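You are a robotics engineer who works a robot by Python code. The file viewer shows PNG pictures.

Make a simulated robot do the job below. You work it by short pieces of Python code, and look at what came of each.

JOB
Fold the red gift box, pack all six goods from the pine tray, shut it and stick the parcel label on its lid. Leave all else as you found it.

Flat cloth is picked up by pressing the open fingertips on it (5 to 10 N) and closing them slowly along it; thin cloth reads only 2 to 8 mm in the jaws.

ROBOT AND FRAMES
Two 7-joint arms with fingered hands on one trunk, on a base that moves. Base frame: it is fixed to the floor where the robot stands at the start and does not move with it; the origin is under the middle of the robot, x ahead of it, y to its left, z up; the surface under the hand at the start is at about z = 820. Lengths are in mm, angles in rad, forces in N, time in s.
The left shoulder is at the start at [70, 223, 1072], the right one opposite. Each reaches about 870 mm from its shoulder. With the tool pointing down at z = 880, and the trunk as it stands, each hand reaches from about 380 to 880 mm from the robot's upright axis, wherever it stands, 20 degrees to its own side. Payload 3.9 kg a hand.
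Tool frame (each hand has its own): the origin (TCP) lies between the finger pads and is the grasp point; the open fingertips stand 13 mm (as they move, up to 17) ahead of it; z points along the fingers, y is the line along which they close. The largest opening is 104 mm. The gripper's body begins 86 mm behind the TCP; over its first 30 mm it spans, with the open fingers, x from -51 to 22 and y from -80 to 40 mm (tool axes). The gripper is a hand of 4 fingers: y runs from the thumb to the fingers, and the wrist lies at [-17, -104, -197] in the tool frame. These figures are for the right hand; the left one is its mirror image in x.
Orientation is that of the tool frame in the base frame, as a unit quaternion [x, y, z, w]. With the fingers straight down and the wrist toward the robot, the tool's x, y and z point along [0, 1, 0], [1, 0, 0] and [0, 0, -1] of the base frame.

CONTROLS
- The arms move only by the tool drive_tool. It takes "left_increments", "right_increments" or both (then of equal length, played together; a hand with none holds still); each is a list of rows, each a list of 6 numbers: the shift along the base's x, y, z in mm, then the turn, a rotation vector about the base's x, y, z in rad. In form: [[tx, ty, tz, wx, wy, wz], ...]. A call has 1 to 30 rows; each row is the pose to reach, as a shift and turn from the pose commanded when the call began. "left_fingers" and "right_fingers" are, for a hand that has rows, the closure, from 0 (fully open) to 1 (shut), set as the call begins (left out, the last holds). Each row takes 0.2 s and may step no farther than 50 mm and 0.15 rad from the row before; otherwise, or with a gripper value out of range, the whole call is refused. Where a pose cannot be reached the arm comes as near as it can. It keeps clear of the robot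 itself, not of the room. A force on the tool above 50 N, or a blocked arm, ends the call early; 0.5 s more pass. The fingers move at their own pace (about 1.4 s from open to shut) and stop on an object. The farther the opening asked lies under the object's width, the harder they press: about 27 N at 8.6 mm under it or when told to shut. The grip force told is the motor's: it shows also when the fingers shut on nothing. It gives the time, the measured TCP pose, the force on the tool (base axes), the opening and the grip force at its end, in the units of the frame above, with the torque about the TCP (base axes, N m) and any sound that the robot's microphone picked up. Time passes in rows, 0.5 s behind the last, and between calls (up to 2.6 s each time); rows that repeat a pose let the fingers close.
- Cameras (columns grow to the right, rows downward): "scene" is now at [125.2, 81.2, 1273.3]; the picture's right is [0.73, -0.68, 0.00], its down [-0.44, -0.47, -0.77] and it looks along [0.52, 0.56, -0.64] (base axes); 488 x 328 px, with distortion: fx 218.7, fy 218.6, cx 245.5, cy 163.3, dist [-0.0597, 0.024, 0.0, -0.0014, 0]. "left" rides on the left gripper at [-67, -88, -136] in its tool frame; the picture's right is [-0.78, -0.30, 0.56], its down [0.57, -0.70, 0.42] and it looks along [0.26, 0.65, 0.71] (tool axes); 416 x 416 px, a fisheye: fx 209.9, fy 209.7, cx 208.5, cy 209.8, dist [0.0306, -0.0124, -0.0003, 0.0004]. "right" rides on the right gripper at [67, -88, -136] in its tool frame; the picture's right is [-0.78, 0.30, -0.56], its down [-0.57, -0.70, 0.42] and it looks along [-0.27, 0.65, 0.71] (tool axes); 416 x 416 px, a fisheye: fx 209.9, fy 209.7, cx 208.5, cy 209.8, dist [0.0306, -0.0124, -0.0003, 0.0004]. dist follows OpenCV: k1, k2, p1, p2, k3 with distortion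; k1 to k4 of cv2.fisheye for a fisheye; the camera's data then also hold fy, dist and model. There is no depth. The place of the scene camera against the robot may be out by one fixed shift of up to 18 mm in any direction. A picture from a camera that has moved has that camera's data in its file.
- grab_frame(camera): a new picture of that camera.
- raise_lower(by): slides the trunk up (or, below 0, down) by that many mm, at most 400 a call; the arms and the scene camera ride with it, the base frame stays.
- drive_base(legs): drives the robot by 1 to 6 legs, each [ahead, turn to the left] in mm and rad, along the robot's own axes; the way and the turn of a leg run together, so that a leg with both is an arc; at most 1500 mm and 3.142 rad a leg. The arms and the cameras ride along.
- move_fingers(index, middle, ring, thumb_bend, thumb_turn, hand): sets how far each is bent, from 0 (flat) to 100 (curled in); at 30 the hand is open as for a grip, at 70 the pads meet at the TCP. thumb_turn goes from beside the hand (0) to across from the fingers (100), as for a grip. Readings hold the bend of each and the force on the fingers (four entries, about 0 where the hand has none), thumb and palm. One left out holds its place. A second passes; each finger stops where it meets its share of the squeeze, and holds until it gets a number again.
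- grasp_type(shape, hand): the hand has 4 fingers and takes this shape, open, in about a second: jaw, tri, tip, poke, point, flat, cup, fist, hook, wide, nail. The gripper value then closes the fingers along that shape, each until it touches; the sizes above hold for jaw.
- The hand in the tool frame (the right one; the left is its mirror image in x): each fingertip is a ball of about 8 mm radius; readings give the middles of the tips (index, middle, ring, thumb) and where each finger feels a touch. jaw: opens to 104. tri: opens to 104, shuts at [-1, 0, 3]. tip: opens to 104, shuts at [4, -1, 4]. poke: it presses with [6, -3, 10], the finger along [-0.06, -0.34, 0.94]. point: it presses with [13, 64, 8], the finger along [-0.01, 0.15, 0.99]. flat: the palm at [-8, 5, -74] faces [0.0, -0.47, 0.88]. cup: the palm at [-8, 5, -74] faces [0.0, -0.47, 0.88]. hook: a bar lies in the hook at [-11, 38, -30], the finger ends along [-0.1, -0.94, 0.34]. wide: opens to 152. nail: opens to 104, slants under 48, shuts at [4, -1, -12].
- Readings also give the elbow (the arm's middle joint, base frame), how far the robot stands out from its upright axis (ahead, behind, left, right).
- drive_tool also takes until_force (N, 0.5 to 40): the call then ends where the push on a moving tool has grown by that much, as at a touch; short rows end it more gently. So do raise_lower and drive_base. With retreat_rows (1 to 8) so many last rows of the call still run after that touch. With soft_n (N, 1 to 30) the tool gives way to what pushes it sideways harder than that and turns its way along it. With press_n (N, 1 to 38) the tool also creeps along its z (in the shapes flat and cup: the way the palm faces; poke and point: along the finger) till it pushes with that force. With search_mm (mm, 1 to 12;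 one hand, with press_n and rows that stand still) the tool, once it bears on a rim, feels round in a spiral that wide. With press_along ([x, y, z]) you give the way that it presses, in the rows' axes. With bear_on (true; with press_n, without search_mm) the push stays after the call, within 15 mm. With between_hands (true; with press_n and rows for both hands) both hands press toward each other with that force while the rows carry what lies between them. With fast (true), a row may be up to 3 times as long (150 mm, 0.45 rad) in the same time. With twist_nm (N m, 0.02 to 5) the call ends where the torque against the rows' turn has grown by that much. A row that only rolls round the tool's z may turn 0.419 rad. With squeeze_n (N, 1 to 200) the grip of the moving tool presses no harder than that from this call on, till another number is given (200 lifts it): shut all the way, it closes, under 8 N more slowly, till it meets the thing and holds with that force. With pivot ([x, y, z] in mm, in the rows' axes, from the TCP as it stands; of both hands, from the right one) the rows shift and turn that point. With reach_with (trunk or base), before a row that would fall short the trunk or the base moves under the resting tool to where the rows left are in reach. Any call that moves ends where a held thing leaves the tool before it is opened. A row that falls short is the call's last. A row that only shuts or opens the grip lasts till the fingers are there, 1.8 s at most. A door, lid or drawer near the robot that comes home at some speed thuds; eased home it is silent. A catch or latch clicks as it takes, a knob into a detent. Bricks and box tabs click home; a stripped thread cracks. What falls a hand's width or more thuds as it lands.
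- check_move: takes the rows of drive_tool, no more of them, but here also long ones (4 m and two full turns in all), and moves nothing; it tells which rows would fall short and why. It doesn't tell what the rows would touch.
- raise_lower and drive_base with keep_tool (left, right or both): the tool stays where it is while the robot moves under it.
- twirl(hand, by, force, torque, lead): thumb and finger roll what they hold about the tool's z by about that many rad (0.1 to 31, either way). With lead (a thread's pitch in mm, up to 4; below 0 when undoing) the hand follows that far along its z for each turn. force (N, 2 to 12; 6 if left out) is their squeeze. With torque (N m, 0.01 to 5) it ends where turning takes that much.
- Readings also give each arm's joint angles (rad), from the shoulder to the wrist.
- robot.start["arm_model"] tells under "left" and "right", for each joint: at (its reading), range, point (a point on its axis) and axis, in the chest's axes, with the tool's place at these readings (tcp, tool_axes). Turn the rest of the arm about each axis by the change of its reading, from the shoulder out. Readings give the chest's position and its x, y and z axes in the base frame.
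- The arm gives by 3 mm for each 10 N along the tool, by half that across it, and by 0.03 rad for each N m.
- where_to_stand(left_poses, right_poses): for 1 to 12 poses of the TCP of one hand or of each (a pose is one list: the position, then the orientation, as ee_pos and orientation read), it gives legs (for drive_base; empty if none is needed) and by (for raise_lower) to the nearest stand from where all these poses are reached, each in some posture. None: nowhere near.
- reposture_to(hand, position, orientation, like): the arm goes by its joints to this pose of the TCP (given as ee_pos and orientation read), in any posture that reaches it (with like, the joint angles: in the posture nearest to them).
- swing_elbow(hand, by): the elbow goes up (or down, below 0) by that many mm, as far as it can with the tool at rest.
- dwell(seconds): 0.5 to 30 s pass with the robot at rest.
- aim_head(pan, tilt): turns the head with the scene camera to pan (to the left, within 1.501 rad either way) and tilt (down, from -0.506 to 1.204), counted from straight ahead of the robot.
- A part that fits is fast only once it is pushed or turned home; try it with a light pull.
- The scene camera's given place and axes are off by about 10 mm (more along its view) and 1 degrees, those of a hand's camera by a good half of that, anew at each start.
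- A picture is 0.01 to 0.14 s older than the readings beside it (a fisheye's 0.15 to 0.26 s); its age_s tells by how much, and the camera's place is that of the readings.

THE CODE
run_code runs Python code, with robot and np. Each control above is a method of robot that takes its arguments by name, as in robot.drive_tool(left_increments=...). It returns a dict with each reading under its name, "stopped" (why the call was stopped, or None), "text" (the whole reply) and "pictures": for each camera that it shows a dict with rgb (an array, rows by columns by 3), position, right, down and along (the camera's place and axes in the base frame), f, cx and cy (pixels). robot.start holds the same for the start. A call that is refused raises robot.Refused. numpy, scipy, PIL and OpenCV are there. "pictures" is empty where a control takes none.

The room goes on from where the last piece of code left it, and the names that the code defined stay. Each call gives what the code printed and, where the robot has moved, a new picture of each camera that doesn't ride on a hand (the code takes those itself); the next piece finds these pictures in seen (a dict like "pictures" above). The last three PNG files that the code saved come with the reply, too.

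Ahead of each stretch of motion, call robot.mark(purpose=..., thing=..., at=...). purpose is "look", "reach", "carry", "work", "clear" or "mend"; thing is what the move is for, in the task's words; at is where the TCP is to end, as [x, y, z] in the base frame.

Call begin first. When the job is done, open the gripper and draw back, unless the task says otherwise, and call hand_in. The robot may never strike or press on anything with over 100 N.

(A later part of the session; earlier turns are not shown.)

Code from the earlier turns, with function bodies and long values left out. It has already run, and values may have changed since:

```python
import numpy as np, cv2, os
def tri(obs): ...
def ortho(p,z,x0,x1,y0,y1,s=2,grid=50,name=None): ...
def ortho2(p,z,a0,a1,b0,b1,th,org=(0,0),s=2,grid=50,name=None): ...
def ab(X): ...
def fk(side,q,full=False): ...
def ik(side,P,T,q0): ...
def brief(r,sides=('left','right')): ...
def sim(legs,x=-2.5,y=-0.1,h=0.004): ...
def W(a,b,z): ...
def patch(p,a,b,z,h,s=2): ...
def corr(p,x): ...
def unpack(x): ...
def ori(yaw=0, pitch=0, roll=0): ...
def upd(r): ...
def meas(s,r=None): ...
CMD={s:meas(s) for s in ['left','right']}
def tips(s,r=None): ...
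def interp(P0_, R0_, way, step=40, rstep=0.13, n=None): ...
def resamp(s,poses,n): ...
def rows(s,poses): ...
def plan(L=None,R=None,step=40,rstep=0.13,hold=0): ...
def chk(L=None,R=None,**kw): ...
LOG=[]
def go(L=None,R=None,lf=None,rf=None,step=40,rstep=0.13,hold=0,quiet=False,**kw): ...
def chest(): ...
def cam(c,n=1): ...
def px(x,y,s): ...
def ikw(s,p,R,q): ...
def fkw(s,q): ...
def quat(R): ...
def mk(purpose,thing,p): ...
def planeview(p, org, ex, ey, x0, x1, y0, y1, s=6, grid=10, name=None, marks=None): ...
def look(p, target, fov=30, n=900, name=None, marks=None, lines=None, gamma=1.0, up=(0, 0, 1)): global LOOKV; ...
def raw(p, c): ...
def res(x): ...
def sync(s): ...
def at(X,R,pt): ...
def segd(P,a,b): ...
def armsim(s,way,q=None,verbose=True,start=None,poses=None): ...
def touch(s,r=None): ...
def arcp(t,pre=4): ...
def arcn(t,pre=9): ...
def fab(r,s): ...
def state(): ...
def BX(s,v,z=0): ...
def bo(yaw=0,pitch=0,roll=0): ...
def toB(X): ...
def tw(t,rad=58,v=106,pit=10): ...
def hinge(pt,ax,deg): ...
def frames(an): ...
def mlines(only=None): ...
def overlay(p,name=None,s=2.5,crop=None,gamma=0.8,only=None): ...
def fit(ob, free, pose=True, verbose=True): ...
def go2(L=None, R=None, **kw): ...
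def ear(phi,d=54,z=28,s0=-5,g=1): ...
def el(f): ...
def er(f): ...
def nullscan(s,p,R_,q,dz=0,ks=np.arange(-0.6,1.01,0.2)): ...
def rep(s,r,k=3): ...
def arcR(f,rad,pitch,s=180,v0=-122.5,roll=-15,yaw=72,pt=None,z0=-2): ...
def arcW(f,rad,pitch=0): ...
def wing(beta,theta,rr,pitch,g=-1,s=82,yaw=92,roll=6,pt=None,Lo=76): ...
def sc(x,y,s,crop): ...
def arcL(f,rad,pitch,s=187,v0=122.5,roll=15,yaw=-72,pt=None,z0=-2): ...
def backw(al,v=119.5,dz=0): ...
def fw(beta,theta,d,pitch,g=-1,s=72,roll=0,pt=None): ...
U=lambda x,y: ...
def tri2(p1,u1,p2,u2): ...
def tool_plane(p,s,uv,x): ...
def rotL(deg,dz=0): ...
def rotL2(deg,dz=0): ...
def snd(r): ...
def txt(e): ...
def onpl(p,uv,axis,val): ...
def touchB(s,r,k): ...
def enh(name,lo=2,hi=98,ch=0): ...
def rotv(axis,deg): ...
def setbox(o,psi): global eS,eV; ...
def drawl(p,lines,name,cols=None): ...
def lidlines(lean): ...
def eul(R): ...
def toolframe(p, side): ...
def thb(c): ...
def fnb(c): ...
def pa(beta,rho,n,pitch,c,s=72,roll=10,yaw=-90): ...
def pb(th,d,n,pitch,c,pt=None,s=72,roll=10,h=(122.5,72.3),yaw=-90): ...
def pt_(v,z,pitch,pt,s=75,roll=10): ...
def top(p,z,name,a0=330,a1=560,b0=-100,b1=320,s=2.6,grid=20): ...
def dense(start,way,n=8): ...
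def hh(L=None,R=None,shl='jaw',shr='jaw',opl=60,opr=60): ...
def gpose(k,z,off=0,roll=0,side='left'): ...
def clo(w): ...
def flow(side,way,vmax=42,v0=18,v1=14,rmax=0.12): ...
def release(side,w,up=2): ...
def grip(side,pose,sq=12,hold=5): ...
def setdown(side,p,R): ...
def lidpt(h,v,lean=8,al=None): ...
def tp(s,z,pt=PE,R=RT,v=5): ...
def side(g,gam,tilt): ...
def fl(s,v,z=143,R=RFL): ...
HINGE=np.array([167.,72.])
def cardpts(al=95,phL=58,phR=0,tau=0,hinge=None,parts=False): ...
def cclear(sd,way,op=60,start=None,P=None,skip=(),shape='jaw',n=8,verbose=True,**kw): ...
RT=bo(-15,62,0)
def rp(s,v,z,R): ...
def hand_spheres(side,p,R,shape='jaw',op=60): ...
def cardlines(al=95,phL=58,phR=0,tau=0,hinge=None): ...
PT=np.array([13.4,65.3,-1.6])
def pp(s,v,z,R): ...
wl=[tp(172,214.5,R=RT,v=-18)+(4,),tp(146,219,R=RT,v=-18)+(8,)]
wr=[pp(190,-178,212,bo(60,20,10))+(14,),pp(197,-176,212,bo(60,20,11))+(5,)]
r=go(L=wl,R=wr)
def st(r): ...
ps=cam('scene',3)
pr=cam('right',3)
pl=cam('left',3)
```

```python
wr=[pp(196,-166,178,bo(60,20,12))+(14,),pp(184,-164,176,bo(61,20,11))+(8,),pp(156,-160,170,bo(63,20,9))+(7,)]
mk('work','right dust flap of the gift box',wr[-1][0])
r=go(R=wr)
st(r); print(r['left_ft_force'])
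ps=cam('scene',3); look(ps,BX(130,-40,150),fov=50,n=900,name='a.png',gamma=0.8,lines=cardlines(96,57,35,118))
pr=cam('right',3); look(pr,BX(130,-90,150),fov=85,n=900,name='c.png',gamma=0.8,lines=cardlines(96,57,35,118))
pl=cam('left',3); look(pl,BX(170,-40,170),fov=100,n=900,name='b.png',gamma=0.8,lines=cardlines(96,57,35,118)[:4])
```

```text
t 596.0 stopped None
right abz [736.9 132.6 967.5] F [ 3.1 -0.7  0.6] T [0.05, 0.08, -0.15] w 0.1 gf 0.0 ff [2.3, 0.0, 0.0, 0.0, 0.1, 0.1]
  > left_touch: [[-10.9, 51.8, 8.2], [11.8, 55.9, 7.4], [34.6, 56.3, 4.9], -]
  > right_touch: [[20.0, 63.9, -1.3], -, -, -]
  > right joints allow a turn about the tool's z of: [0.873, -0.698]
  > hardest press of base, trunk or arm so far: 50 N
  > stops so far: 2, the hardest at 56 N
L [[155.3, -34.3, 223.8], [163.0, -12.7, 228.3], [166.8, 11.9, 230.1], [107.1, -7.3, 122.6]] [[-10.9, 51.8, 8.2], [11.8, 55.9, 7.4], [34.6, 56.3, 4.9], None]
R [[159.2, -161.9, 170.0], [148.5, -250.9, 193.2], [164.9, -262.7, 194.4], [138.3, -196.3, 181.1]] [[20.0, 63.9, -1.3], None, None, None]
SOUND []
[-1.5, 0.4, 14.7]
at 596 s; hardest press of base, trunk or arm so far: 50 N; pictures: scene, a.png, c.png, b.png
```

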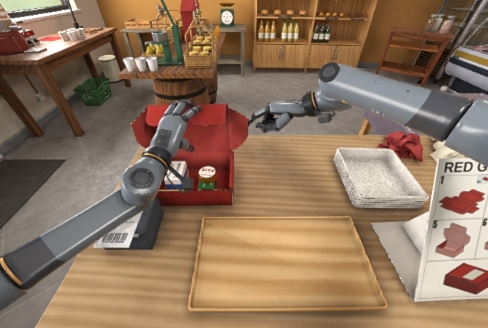

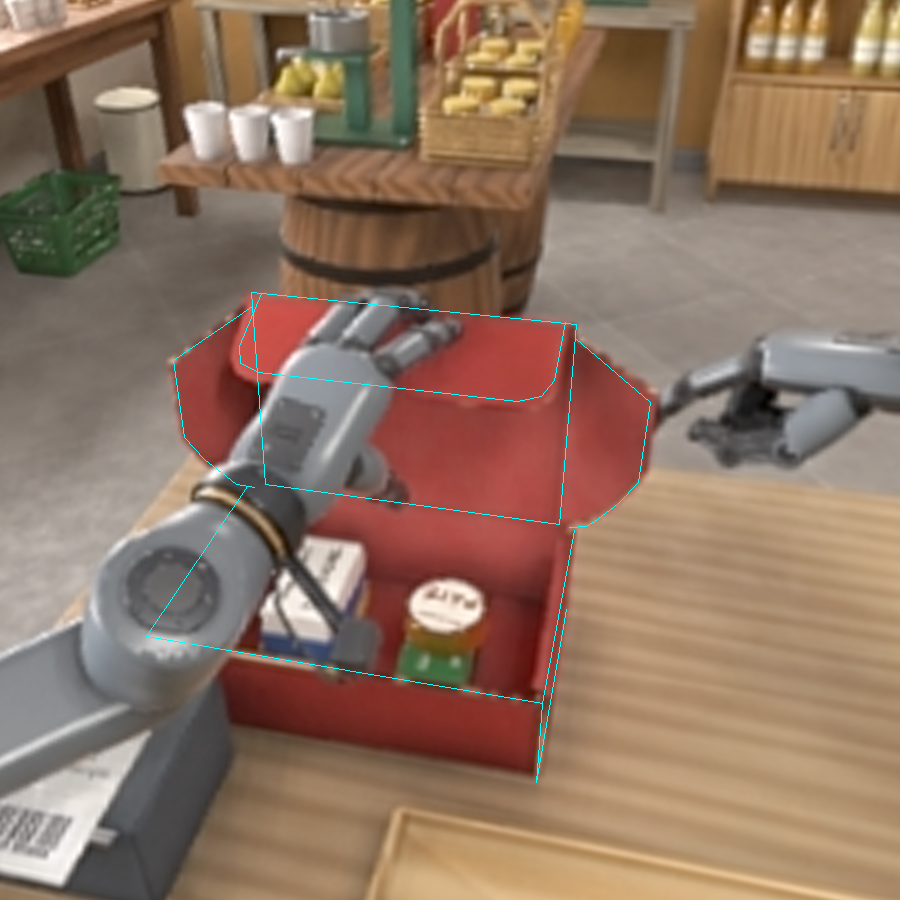

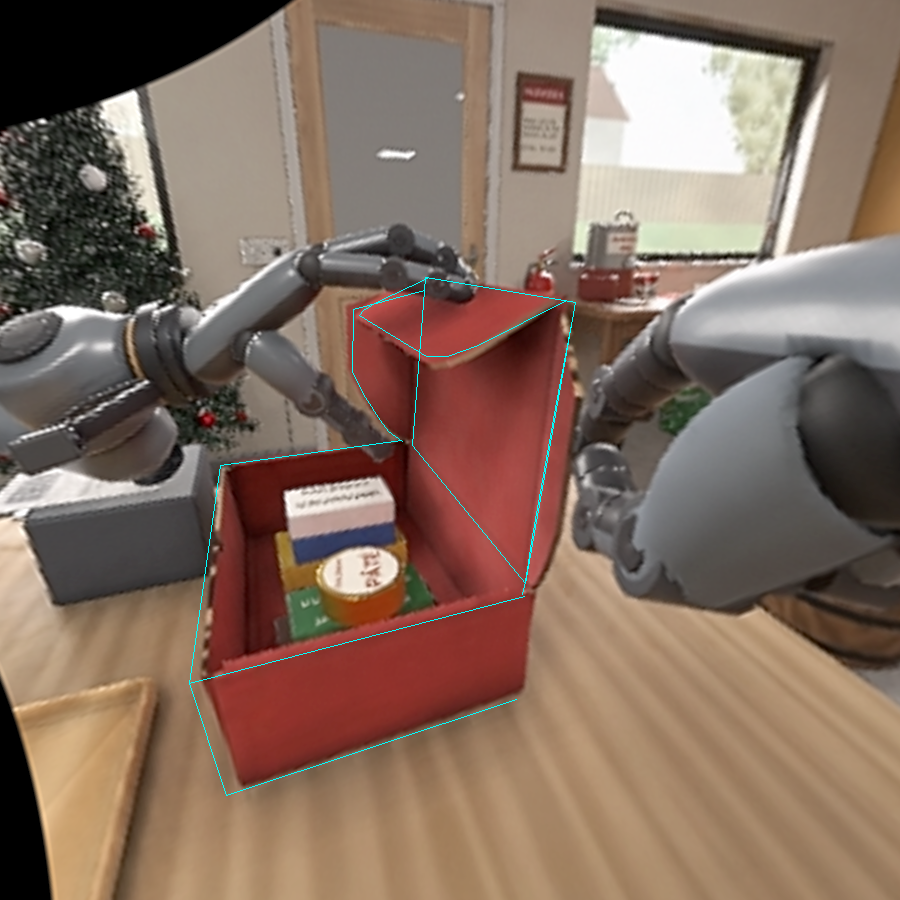

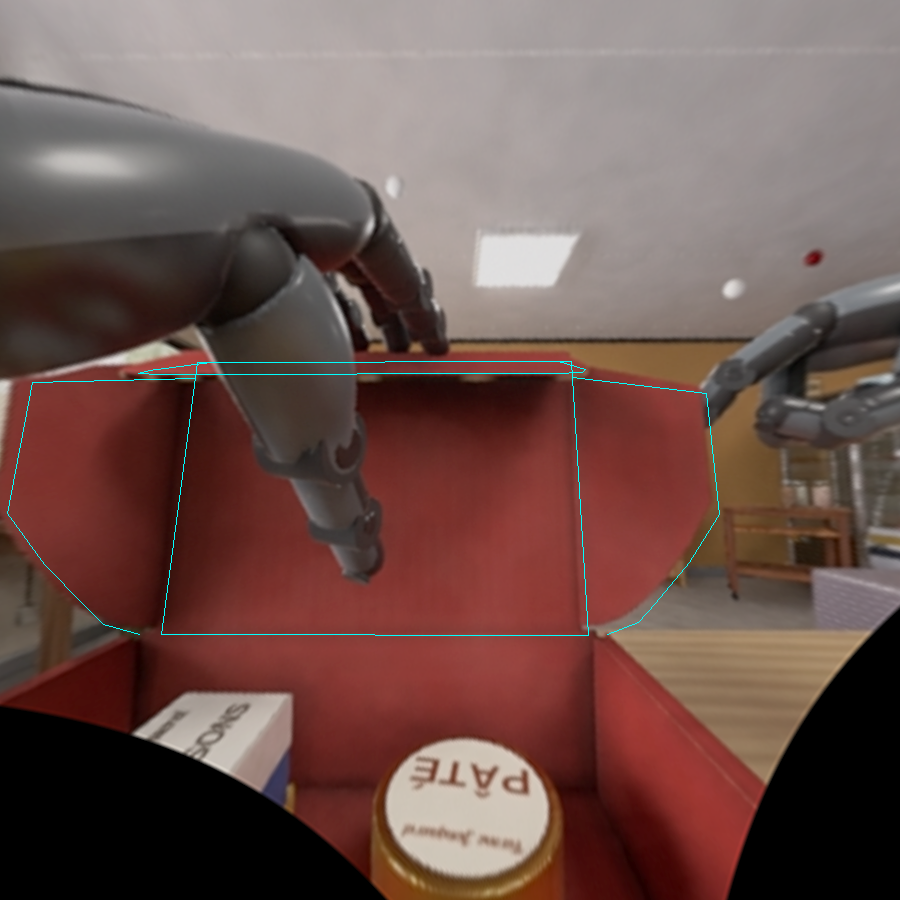

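```python
wr=[pp(137,-145,167,bo(66,20,5))+(8,),pp(129,-124,165,bo(68,20,0))+(8,),pp(128,-113,165,bo(68,20,0))+(6,)]
mk('work','right dust flap of the gift box',wr[-1][0])
r=go(R=wr)
st(r); print(r['left_ft_force'],r['right_bend'])
print([(c,np.round(thb(c),1),np.round(fnb(c),1)) for c in (0.55,0.6,0.65,0.7)])
ps=cam('scene',3); look(ps,BX(130,-40,150),fov=50,n=900,name='a.png',gamma=0.8,lines=cardlines(96,57,98,118))
pr=cam('right',3); look(pr,BX(130,-90,150),fov=85,n=900,name='c.png',gamma=0.8)
pl=cam('left',3); look(pl,BX(170,-40,170),fov=100,n=900,name='b.png',gamma=0.8,lines=cardlines(96,57,98,118)[:4])
```

```text
t 598.1 stopped None
right abz [713.5 178.5 963.4] F [-1.4 -2.6 -0.8] T [0.01, -0.02, 0.05] w 96.0 gf 0.1 ff [2.6, 0.0, 0.0, 0.1, 0.0, 0.0]
  > left_touch: [[-10.8, 50.5, 7.7], [11.2, 56.5, 8.6], [35.7, 56.3, 4.2], -]
  > right_touch: [[18.4, 67.5, 7.2], -, -, -]
  > right joints allow a turn about the tool's z of: [0.175, -1.222]
  > hardest press of base, trunk or arm so far: 50 N
  > stops so far: 2, the hardest at 56 N
L [[157.2, -33.5, 222.3], [166.6, -11.1, 227.7], [168.4, 11.9, 230.0], [108.5, -6.6, 121.3]] [[-10.8, 50.5, 7.7], [11.2, 56.5, 8.6], [35.7, 56.3, 4.2], None]
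R [[127.8, -115.4, 161.5], [119.5, -201.6, 191.6], [135.9, -212.6, 195.7], [109.0, -148.4, 174.4]] [[18.4, 67.5, 7.2], None, None, None]
SOUND []
[0.4, 0.9, 14.7] [31.0, 100.0, 100.0, 100.0, 88.0]
[(0.55, array([  0. , -32. ,   3.6]), array([ 0. , 31.2,  3.5])), (0.6, array([  0. , -29.4,   3.6]), array([ 0. , 28.6,  3.5])), (0.65, array([  0. , -26.8,   3.6]), array([ 0. , 26. ,  3.5])), (0.7, array([  0. , -24.3,   3.6]), array([ 0. , 23.5,  3.5]))]
at 598 s; hardest press of base, trunk or arm so far: 50 N; pictures: scene, a.png, c.png, b.png
```

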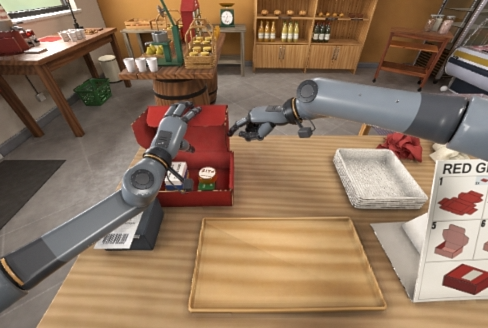

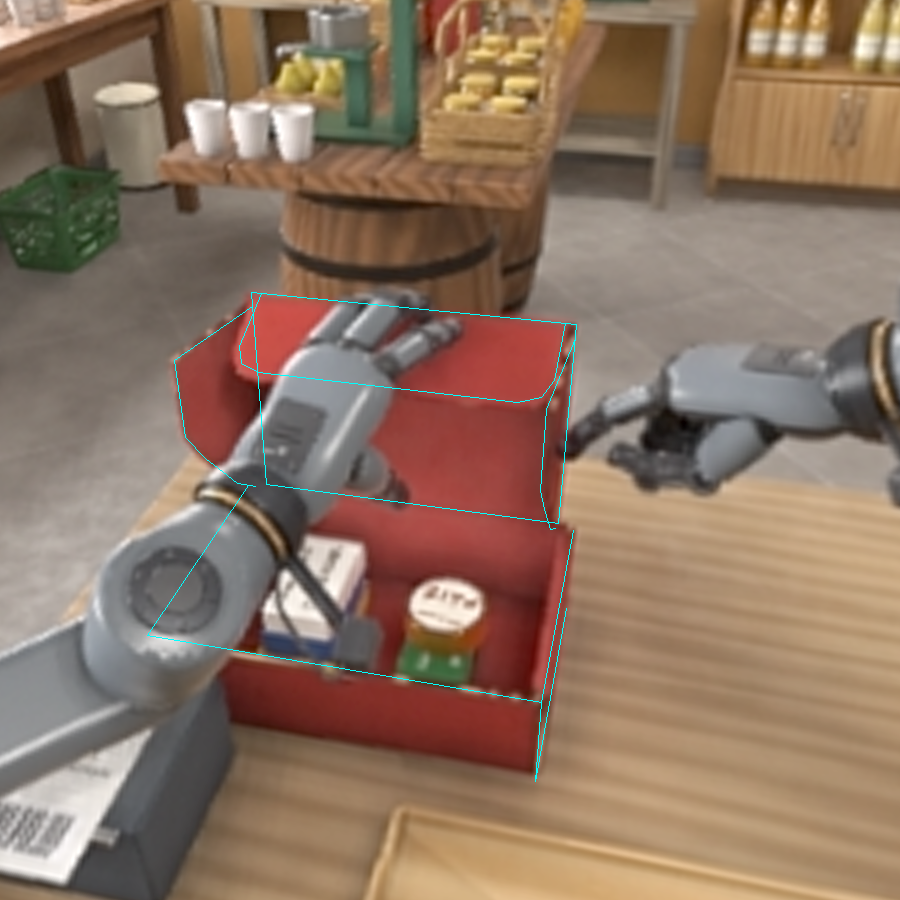

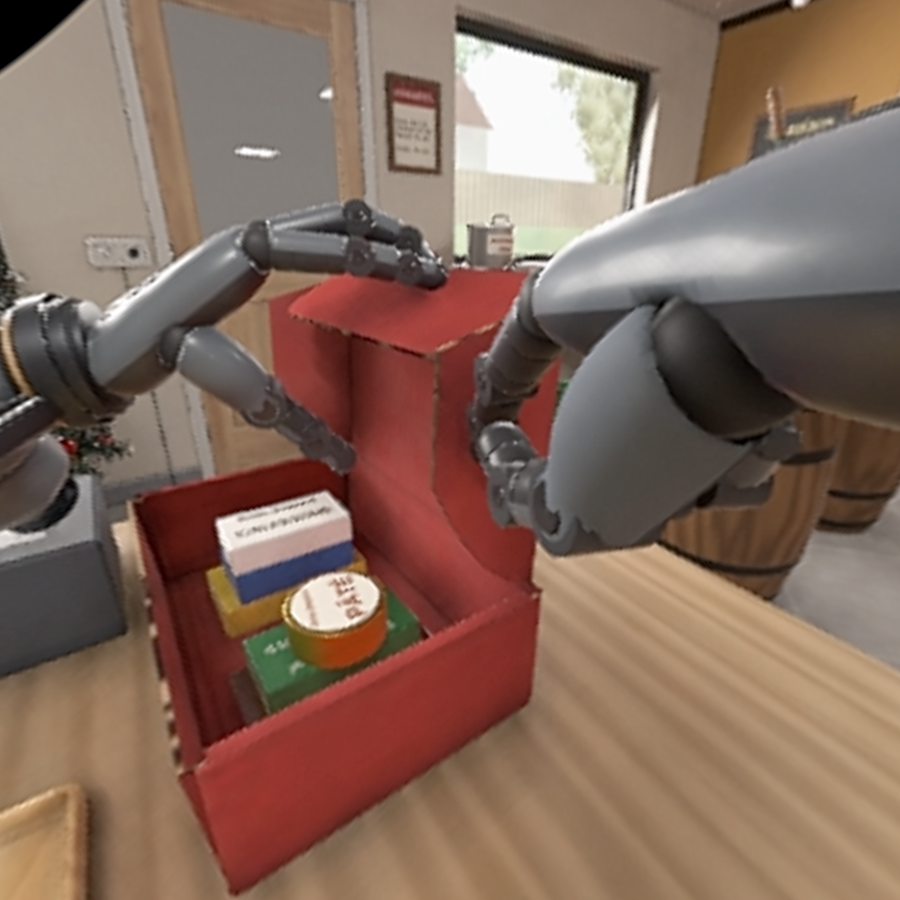

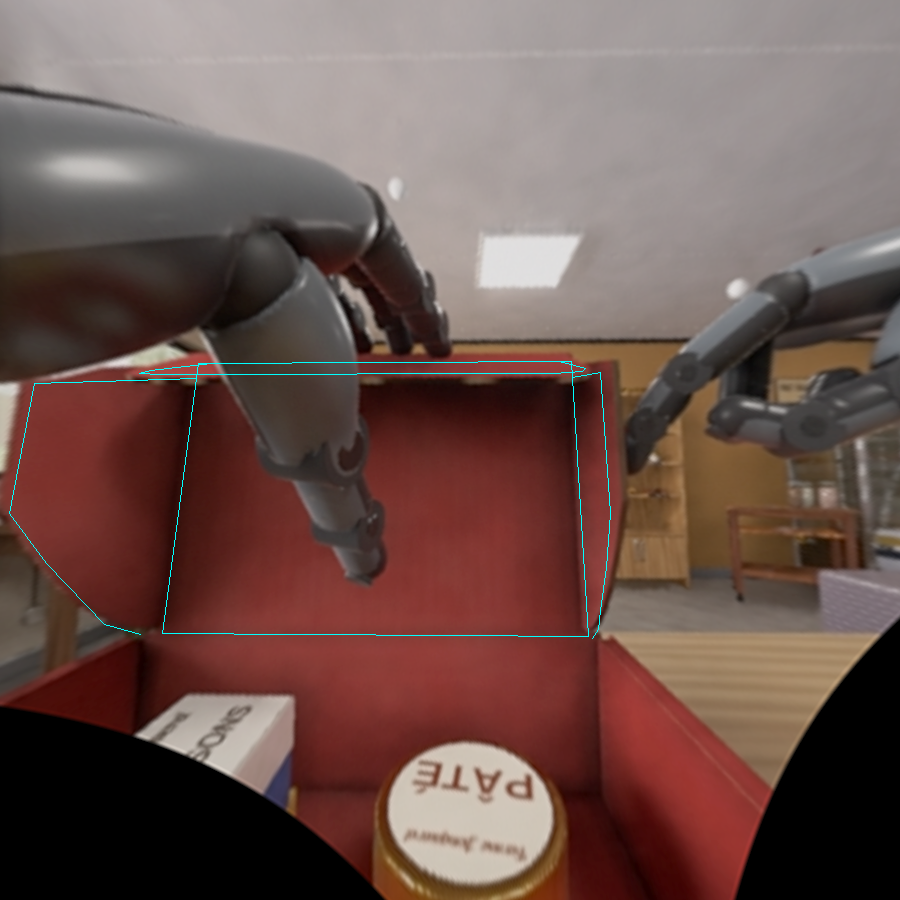

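```python
def lidP(al,h,w,v,hinge=None):
    hg=HINGE if hinge is None else hinge
    a=np.radians(al); u=np.array([-np.cos(a),0,np.sin(a)]); n=np.array([-np.sin(a),0,-np.cos(a)])
    return np.array([hg[0],v,hg[1]])+h*u+w*n
def Rc(alh,gam=-15,tilt=35): return rotv([0,1,0],alh-90)@side(1,gam,tilt)
CC=0.64
IDX=np.array([-9.,26.5,3.6]); THB=np.array([0,-27.3,3.6])
def cpose(al,h,alh,vth,gap=0,gam=-15,tilt=35):
    R=Rc(alh,gam,tilt); q=lidP(al,h,-9.5-gap,0)
    d=R@(IDX-THB); q[1]=vth+d[1]
    return (at(BX(*q),R,IDX),R)
def inlid(X,al):
    q=toB(X)-np.array([HINGE[0],0,HINGE[1]]); a=np.radians(al)
    return np.round([q@np.array([-np.cos(a),0,np.sin(a)]),q@np.array([-np.sin(a),0,-np.cos(a)]),q[1]],1)
print(np.round(Rc(90),2))
seq=[(95,135,88,172,12),(95,135,88,145,9),(94,135,88,119,2),(85,127,82,119,0),(70,113,72,119,0),(52,100,62,119,0),(40,102,62,119,0),(28,105,62,119,0)]
W=[cpose(*x) for x in seq]
for x,w in zip(seq,W):
    print(x,'idx',inlid(w[0]+w[1]@IDX,x[0]),'thb',inlid(w[0]+w[1]@THB,x[0]),np.round(toB(w[0]+w[1]@THB)),'mid',inlid(w[0]+w[1]@np.array([11,26.5,3.6]),x[0]))
from scipy.spatial.transform import Rotation as Rot_
print('turn',np.degrees(Rot_.from_matrix(W[0][1]@RT.T).magnitude()))
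def mixR(Ra,Rb,t): return Rot_.from_rotvec(t*Rot_.from_matrix(Rb@Ra.T).as_rotvec()).as_matrix()@Ra
wl=[tp(128,238,R=RT,v=-16),tp(92,268,R=RT,v=-5),(BX(70,100,240),mixR(RT,W[0][1],0.35)),(BX(115,175,250),mixR(RT,W[0][1],0.75)),(W[0][0]+np.array([-3,8,22]),W[0][1]),W[0]]
print(cclear('left',wl[2:],start=wl[1],op=30,al=94,phL=57,phR=48,tau=59),cclear('left',wl[2:],start=wl[1],op=60,al=94,phL=57,phR=48,tau=59))
armsim('left',wl+W[1:])
```

```text
[[ 0.15  0.96 -0.22]
 [ 0.55 -0.26 -0.79]
 [-0.82  0.   -0.57]]
(95, 135, 88, 172, 12) idx [135.  -21.5 152.8] thb [121.5  27.9 171.7] [150. 172. 196.] mid [119.1 -26.4 163.9]
(95, 135, 88, 145, 9) idx [135.  -18.5 125.8] thb [121.5  30.8 144.7] [147. 145. 196.] mid [119.1 -23.4 136.9]
(94, 135, 88, 119, 2) idx [135.  -11.5  99.8] thb [122.3  38.1 118.7] [138. 119. 197.] mid [119.  -16.1 110.9]
(85, 127, 82, 119, 0) idx [127.   -9.5  99.8] thb [117.   40.7 118.7] [116. 119. 185.] mid [110.8 -13.3 110.9]
(70, 113, 72, 119, 0) idx [113.   -9.5  99.8] thb [107.4  41.4 118.8] [ 91. 119. 159.] mid [ 96.5 -11.9 110.9]
(52, 100, 62, 119, 0) idx [100.   -9.5  99.8] thb [101.5  41.6 118.8] [ 72. 119. 126.] mid [ 83.4  -9.6 110.9]
(40, 102, 62, 119, 0) idx [102.   -9.5  99.8] thb [114.2  40.2 118.8] [ 54. 119. 115.] mid [ 85.7  -6.1 110.9]
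(28, 105, 62, 119, 0) idx [105.   -9.5  99.8] thb [127.3  36.5 118.8] [ 38. 119. 100.] mid [ 89.7  -2.8 110.9]
turn 79.34356331847088
{'lid': (36, 3.4, 9), 'fL': (27, 3.4, 7), 'fR': (130, 0.0, 9), 'tuck': (6, 1.1, 9), 'walls': (112, 3.4, 15)} {'lid': (43, 2.1, 9), 'fL': (25, 3.4, 7), 'fR': (127, 0.0, 9), 'tuck': (-8, 0.0, 15), 'walls': (97, 0.0, 7)}
[ 674.  376. 1044.] e0 el[ 206.  683. 1048.] wr[ 468.  461. 1061.] card613 [ 0.3   1.28 -0.56  2.05 -0.74 -0.45  2.04]
[ 689.  490. 1068.] e0 el[ 201.  697. 1140.] wr[ 540.  633. 1152.] card660 [ 0.48  1.58 -0.59  1.64 -0.4   0.43  2.46]
[ 770.  527. 1043.] e5 el[ 388.  564. 1137.] wr[ 705.  717. 1140.] card655 [ 1.44  0.88 -2.55  0.31  0.84  1.47  2.49]
[ 726.  467. 1002.] e0 el[ 330.  618. 1226.] wr[ 649.  659. 1086.] card655 [ 1.73  1.24 -2.41  1.26  0.72  0.96  1.98]
[657. 467. 937.] e0 el[ 277.  661. 1205.] wr[561. 659. 998.] card655 [ 1.56  1.47 -2.28  1.64  0.88  0.86  1.37]
at 598 s; hardest press of base, trunk or arm so far: 50 N; pictures: none, as the robot has not moved
```

```python
print([np.round(j['range'],2).tolist() for j in robot.start['arm_model']['left']['joints']] if 'joints' in robot.start['arm_model']['left'] else robot.start['arm_model']['left'].keys())
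P0=cpose(95,135,90,168,12,gam=2,tilt=32); P1=cpose(95,135,89,143,9,gam=-7,tilt=34); P2=cpose(94,135,88,120,2)
wl1=[tp(143,243,R=RT,v=-17),tp(118,286,R=RT,v=-5)]
wl2=[(BX(92,95,250),mixR(RT,P0[1],0.35)),(BX(122,165,245),mixR(RT,P0[1],0.75)),(P0[0]+np.array([-3,3,18]),P0[1]),P0]
for op in (60,45,27):
    print(op,cclear('left',wl2,start=wl1[-1],op=op,al=94,phL=57,phR=48,tau=59))
armsim('left',wl1+wl2+[P1,P2]+W[3:])
for x in (P0,P1,P2): print(inlid(x[0]+x[1]@IDX,95),inlid(x[0]+x[1]@THB,95))
print(chk(L=wl1+wl2+[P1,P2]+W[3:]))
```

```text
dict_keys(['at', 'range', 'point', 'axis', 'slides', 'tcp', 'tool_axes'])
60 {'lid': (44, 1.2, 12), 'fL': (13, 3.4, 7), 'fR': (125, 0.0, 9), 'tuck': (14, 0.0, 9), 'walls': (122, 3.4, 7)}
45 {'lid': (43, 1.2, 12), 'fL': (13, 3.4, 7), 'fR': (122, 0.0, 9), 'tuck': (0, 0.0, 9), 'walls': (119, 3.4, 15)}
27 {'lid': (42, 2.1, 9), 'fL': (22, 3.2, 7), 'fR': (121, 0.0, 9), 'tuck': (-8, 0.4, 12), 'walls': (112, 3.4, 15)}
[ 728.  338. 1013.] e0 el[257. 636. 991.] wr[ 517.  413. 1013.] card568 [ 0.46  0.99 -0.7   1.81 -0.98 -0.49  2.01]
[ 688.  447. 1072.] e0 el[ 185.  700. 1119.] wr[ 497.  550. 1125.] card662 [ 0.28  1.54 -0.44  1.95 -0.33 -0.13  2.21]
[ 751.  523. 1049.] e0 el[ 284.  665. 1138.] wr[ 629.  687. 1139.] card657 [ 1.01  1.38 -1.14  1.11 -0.32  0.79  2.84]
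[ 739.  466. 1013.] e0 el[ 325.  635. 1112.] wr[ 670.  659. 1104.] card656 [ 1.05  1.18 -1.17  0.93 -0.3   1.05  2.61]
[657. 467. 937.] e0 el[ 221.  683. 1064.] wr[561. 659. 998.] card661 [ 0.42  1.32 -0.76  1.45 -0.1   0.75  2.01]
[135.  -21.5 164.8] [122.7  31.5 167.7]
[135.  -18.5 131.2] [122.1  33.3 142.7]
[135.2  -9.2 100.8] [121.7  40.3 119.7]
every row is in reach
left fingertips at the last pose, as now bent (base frame): [[480.0, 672.0, 967.0], [492.0, 689.0, 955.0], [497.0, 709.0, 941.0], [381.0, 675.0, 909.0]]
{'stopped': None, 'text': 'every row is in reach\nleft fingertips at the last pose, as now bent (base frame): [[480.0, 672.0, 967.0], [492.0, 689.0, 955.0], [497.0, 709.0, 941.0], [381.0, 675.0, 909.0]]', 'every row is in reach': '', 'left fingertips at the last pose, as now bent (base frame)': [[480.0, 672.0, 967.0], [492.0, 689.0, 955.0], [497.0, 709.0, 941.0], [381.0, 675.0, 909.0]], 'pictures': {}}
at 598 s; hardest press of base, trunk or arm so far: 50 N; pictures: scene
```

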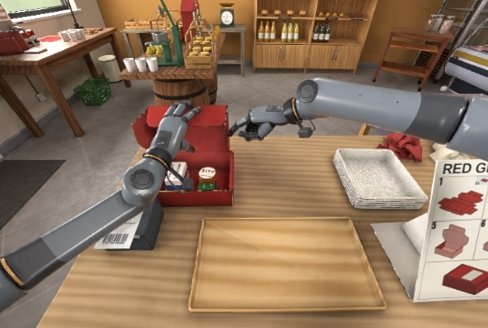

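```python
print(np.round(robot.start['arm_model']['left']['range'],2).tolist(), LOG[-1]['left_joint angles'] if 'left_joint angles' in LOG[-1] else '')
for w in (wl2[1:2],wl2[1:3],wl2[1:]+[P1]):
    armsim('left',wl1+wl2[:1]+w); print()
```

```text
[[-1.15, 2.97], [-0.4, 2.57], [-2.57, 2.57], [0.03, 2.51], [-2.86, 2.86], [-2.01, 2.01], [-3.0, 3.0]] [0.424, 0.948, -0.663, 1.761, -1.126, -0.452, 2.101]
[ 728.  338. 1013.] e0 el[257. 636. 991.] wr[ 517.  413. 1013.] card568 [ 0.46  0.99 -0.7   1.81 -0.98 -0.49  2.01]
[ 703.  350. 1056.] e0 el[ 244.  661. 1026.] wr[ 493.  425. 1056.] card577 [ 0.46  1.15 -0.68  1.97 -0.8  -0.54  1.93]
[ 695.  399. 1064.] e0 el[ 213.  688. 1074.] wr[ 492.  486. 1092.] card638 [ 0.38  1.35 -0.56  2.   -0.54 -0.37  2.07]
[ 688.  447. 1072.] e0 el[ 185.  700. 1119.] wr[ 497.  550. 1125.] card662 [ 0.28  1.54 -0.44  1.95 -0.33 -0.13  2.21]
[ 703.  482. 1070.] e0 el[ 198.  697. 1156.] wr[ 533.  606. 1143.] card659 [ 0.55  1.64 -0.73  1.77 -0.19  0.16  2.39]
[ 718.  517. 1068.] e0 el[ 228.  689. 1159.] wr[ 573.  663. 1154.] card658 [ 0.82  1.58 -0.98  1.47 -0.27  0.52  2.69]

[ 715.  344. 1034.] e0 el[ 251.  649. 1008.] wr[ 505.  419. 1034.] card572 [ 0.46  1.07 -0.69  1.89 -0.88 -0.52  1.96]
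[ 695.  399. 1064.] e0 el[ 213.  688. 1074.] wr[ 492.  486. 1092.] card638 [ 0.38  1.35 -0.56  2.   -0.54 -0.37  2.07]
[ 696.  465. 1071.] e0 el[ 190.  699. 1140.] wr[ 514.  578. 1135.] card661 [ 0.38  1.6  -0.55  1.87 -0.23  0.01  2.27]
[ 718.  517. 1068.] e0 el[ 228.  689. 1159.] wr[ 573.  663. 1154.] card658 [ 0.82  1.58 -0.98  1.47 -0.27  0.52  2.69]
[ 767.  527. 1039.] e0 el[ 316.  644. 1128.] wr[ 657.  699. 1129.] card656 [ 1.08  1.25 -1.21  0.88 -0.3   0.95  2.89]

[ 728.  338. 1013.] e0 el[257. 636. 991.] wr[ 517.  413. 1013.] card568 [ 0.46  0.99 -0.7   1.81 -0.98 -0.49  2.01]
[ 695.  399. 1064.] e0 el[ 213.  688. 1074.] wr[ 492.  486. 1092.] card638 [ 0.38  1.35 -0.56  2.   -0.54 -0.37  2.07]
[ 703.  482. 1070.] e0 el[ 198.  697. 1156.] wr[ 533.  606. 1143.] card659 [ 0.55  1.64 -0.73  1.77 -0.19  0.16  2.39]
[ 751.  523. 1049.] e0 el[ 284.  665. 1138.] wr[ 629.  687. 1139.] card657 [ 1.01  1.38 -1.14  1.11 -0.32  0.79  2.84]
[ 768.  494. 1021.] e0 el[ 344.  618. 1118.] wr[ 685.  678. 1116.] card656 [ 1.13  1.11 -1.25  0.73 -0.31  1.09  2.77]
at 598 s; hardest press of base, trunk or arm so far: 50 N; pictures: none, as the robot has not moved
```

```python
c0=CMD['left']
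hold3=[(c0[0]+np.array([0,0,0.7*(i+1)]),c0[1],5) for i in range(3)]
wlA=hold3+[wl1[0]+(11,)]+flow2 if False else None
way=[wl1[1],wl2[0],wl2[1],(P0[0]+np.array([-5,2,30]),P0[1])]
_save=CMD['left']; CMD['left']=wl1[0]
fw=flow('left',way,vmax=40,v0=20,v1=14)
CMD['left']=_save
wlA=hold3+[wl1[0]+(11,)]+list(fw)
wrA=[pp(131,-130,166,bo(67,20,2))+(10,),pp(143,-150,172,bo(66,20,4))+(10,)]
mk('reach','left edge of the lid and left dust flap',way[-1][0])
r=go(L=wlA,R=wrA,rstep=0.14)
st(r)
ps=cam('scene',3); look(ps,BX(130,0,150),fov=50,n=900,name='a.png',gamma=0.8,lines=cardlines(94,57,50,59))
pr=cam('right',3); look(pr,BX(130,-40,170),fov=85,n=900,name='c.png',gamma=0.8,lines=cardlines(94,57,50,59))
pl=cam('left',3); look(pl,BX(150,70,170),fov=70,n=900,name='b.png',gamma=0.8,lines=cardlines(94,57,50,59))
```

```text
t 603.4 stopped None
left abz [ 766.8  526.3 1051.3] F [-0.7  0.4 -1. ] T [0.01, -0.01, -0.03] w 103.6 gf 0.0 ff [0.0, 0.0, 0.0, 0.0, 0.0, 0.0]
right abz [726.4 141.9 970.4] F [-0.2  0.1  0.7] T [-0.02, 0.01, -0.01] w 0.0 gf 0.1 ff [0.0, 0.1, 0.1, 0.0, 0.0, 0.0]
  > left joints allow a turn about the tool's z of: [0.698, 0.0]
  > right joints allow a turn about the tool's z of: [0.349, -0.873]
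  > hardest press of base, trunk or arm so far: 50 N
  > stops so far: 2, the hardest at 56 N
L [[229.6, 167.3, 237.5], [229.6, 178.3, 216.6], [229.9, 194.5, 199.6], [109.8, 172.2, 228.2]] None
R [[144.5, -150.8, 170.3], [134.8, -239.6, 197.6], [151.3, -250.9, 200.6], [124.3, -185.8, 182.6]] None
SOUND []
at 603 s; hardest press of base, trunk or arm so far: 50 N; pictures: scene, a.png, c.png, b.png
```

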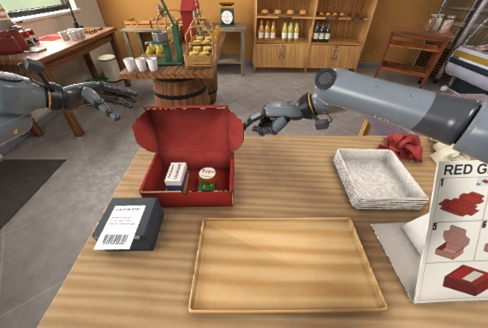

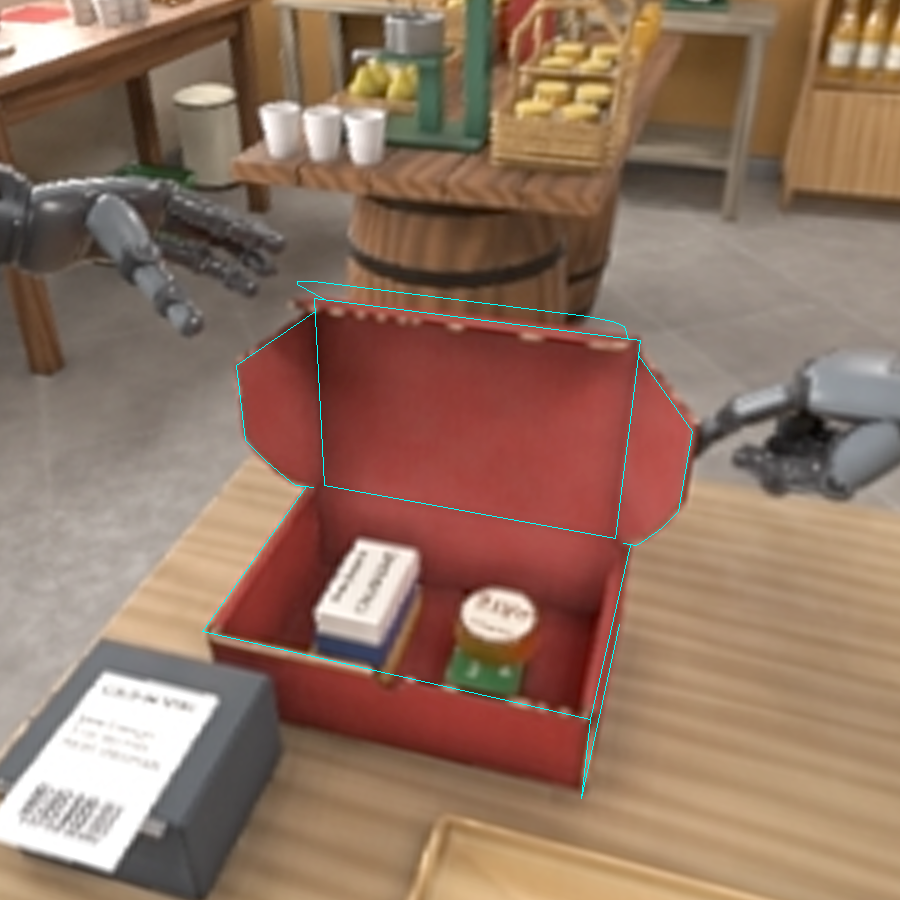

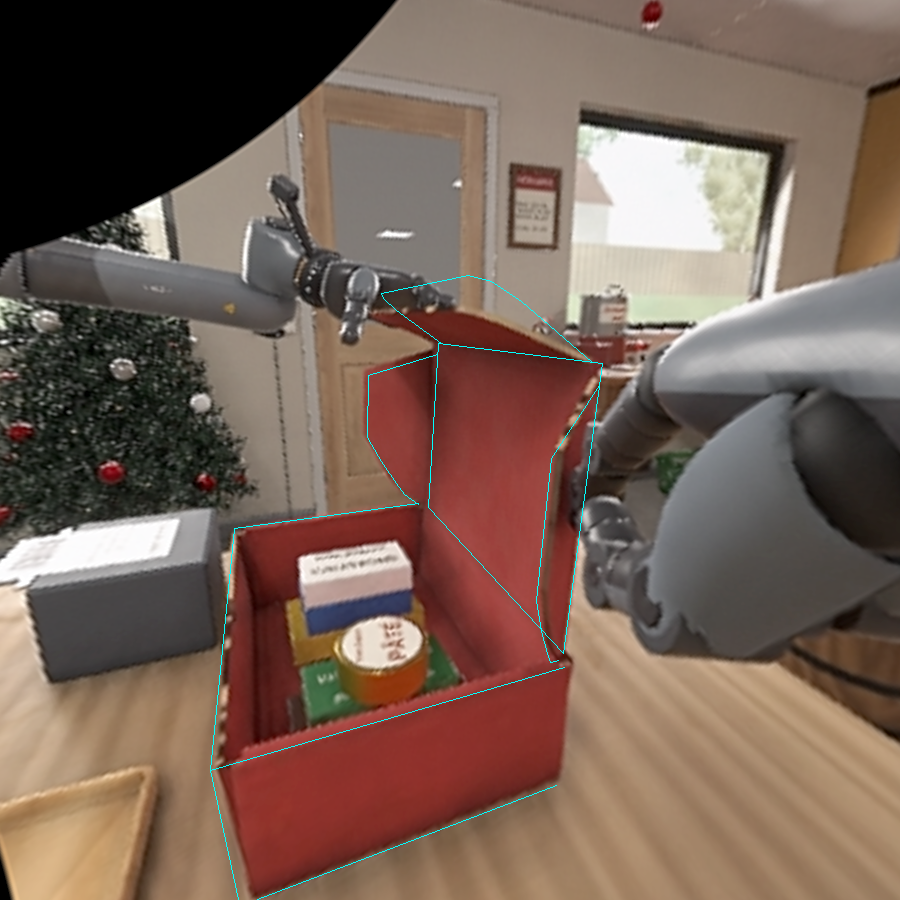

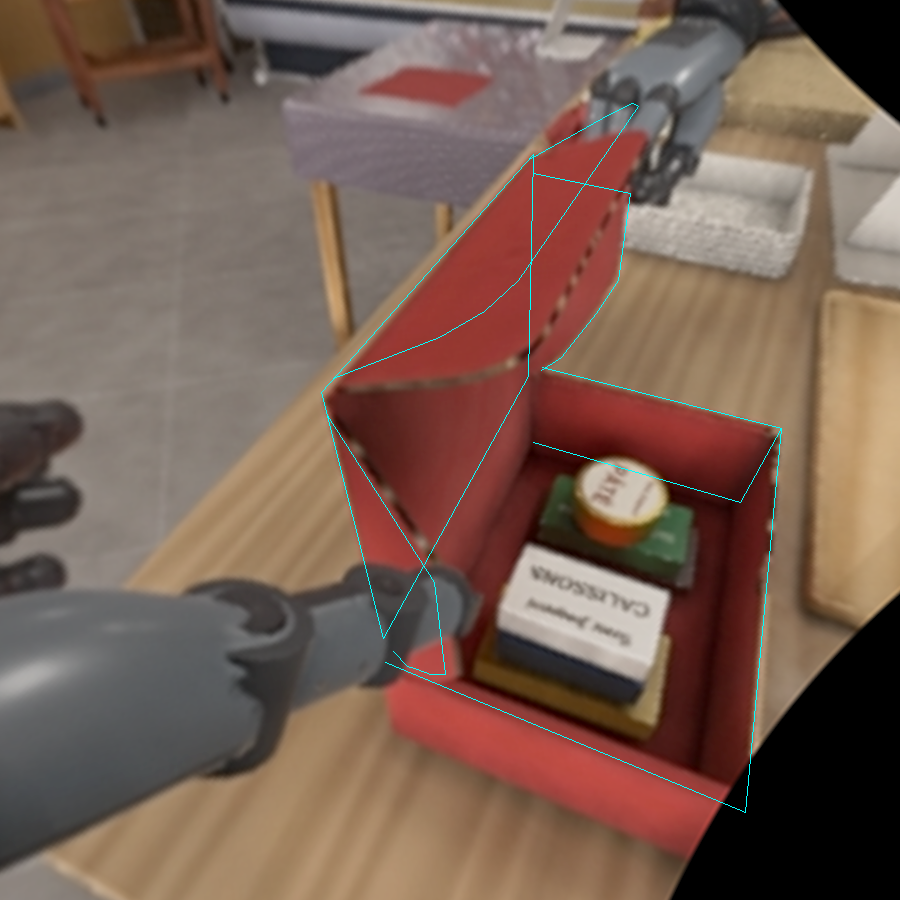

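```python
print(LOG[-1]['left_joint angles'])
def rpose(al,h,w,v,R): return (at(BX(*lidP(al,h,w,v)),R,PT),R)
P0=cpose(93.5,135,89,166,12,gam=1,tilt=32); P1=cpose(93.5,135,88,143,9,gam=-7,tilt=34); P2=cpose(93,135,87,118,2)
wl=[P0+(7,),P1+(11,),P2+(8,)]
RR=bo(68,20,0)
c0=CMD['right']
wr=[(c0[0]+np.array([0,0,1.5*(i+1)]),c0[1],5) for i in range(5)]+[rpose(93.5,108,40,-138,bo(67,20,2))+(5,),rpose(93,108,46,-112,RR)+(6,)]
armsim('left',wl); print(chk(L=wl,R=wr)['text'][:200])
mk('work','both dust flaps of the gift box',P2[0])
r=go(L=wl,R=wr,lf=CC)
st(r)
print([inlid(t,93) for t in tips('left')],inlid(tips('right')[0],93))
ps=cam('scene',3); look(ps,BX(130,0,150),fov=50,n=900,name='a.png',gamma=0.8,lines=cardlines(93,94,94,71))
pr=cam('right',3); look(pr,BX(130,-60,130),fov=80,n=900,name='c.png',gamma=0.7)
pl=cam('left',3); look(pl,BX(150,90,150),fov=60,n=900,name='b.png',gamma=0.7)
```

```text
[1.117, 1.272, -1.25, 0.904, -0.271, 0.953, 2.896]
[ 767.  521. 1022.] e0 el[ 316.  645. 1122.] wr[ 659.  695. 1110.] card656 [ 1.06  1.24 -1.23  0.91 -0.25  0.92  2.82]
[ 765.  494. 1022.] e0 el[ 338.  627. 1121.] wr[ 680.  678. 1115.] card656 [ 1.13  1.16 -1.27  0.81 -0.28  1.05  2.75]
[ 758.  465. 1022.] e0 el[ 355.  610. 1120.] wr[ 698.  658. 1118.] card655 [ 1.17  1.08 -1.29  0.73 -0.29  1.16  2.69]
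every row is in reach
left fingertips at the last pose, as now bent (base frame): [[588.0, 714.0, 1034.0], [588.0, 726.0, 1014.0], [588.0, 743.0, 997.0], [470.0, 709.0, 1019.0]]
right fingertips at the last pose, as now bent (base frame): [[580.0, 492.0, 1003.0], [603.0, 407.0, 1032.0], [622.0, 403.0, 1036.0], [574.0, 452.0, 1016.0]]
every row is in reach
left fingertips at the last pose, as now bent (base frame): [[588.0, 714.0, 1034.0], [588.0, 726.0, 1014.0], [588.0, 743.0, 997.0], [470.0, 709.0, 1019.0]]
right fingertips at th
t 606.5 stopped None
left abz [ 759.6  466.5 1022.6] F [0.9 1.9 0.4] T [-0.01, -0.02, -0.06] w 36.1 gf 0.0 ff [0.1, 0.1, 0.0, 0.1, 1.3, 0.0]
right abz [711.9 179.1 981.4] F [ 0.2 -1.8 -1.5] T [-0.02, 0.01, -0.07] w 96.1 gf 0.1 ff [2.0, 0.0, 0.0, 0.0, 0.0, 0.0]
  > left_touch: [-, -, -, [-2.5, -28.4, 10.8]]
  > right_touch: [[18.0, 68.2, 6.1], -, -, -]
  > left joints allow a turn about the tool's z of: [0.349, -0.349]
  > right joints allow a turn about the tool's z of: [0.175, -1.222]
  > hardest press of base, trunk or arm so far: 50 N
  > stops so far: 2, the hardest at 56 N
L [[186.3, 99.8, 206.1], [191.3, 110.3, 190.6], [195.5, 125.7, 175.7], [136.2, 121.0, 195.8]] [None, None, None, [-2.5, -28.4, 10.8]]
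R [[126.9, -113.6, 179.4], [117.9, -201.3, 209.5], [134.3, -212.1, 213.7], [107.2, -148.0, 192.4]] [[18.0, 68.2, 6.1], None, None, None]
SOUND []
[array([134.9, -12.3,  99.8]), array([119.7, -18.1, 110.3]), array([105. , -23. , 125.7]), array([122. ,  37.2, 121. ])] [ 105.2   45.7 -113.6]
at 606 s; hardest press of base, trunk or arm so far: 50 N; pictures: scene, a.png, c.png, b.png
```

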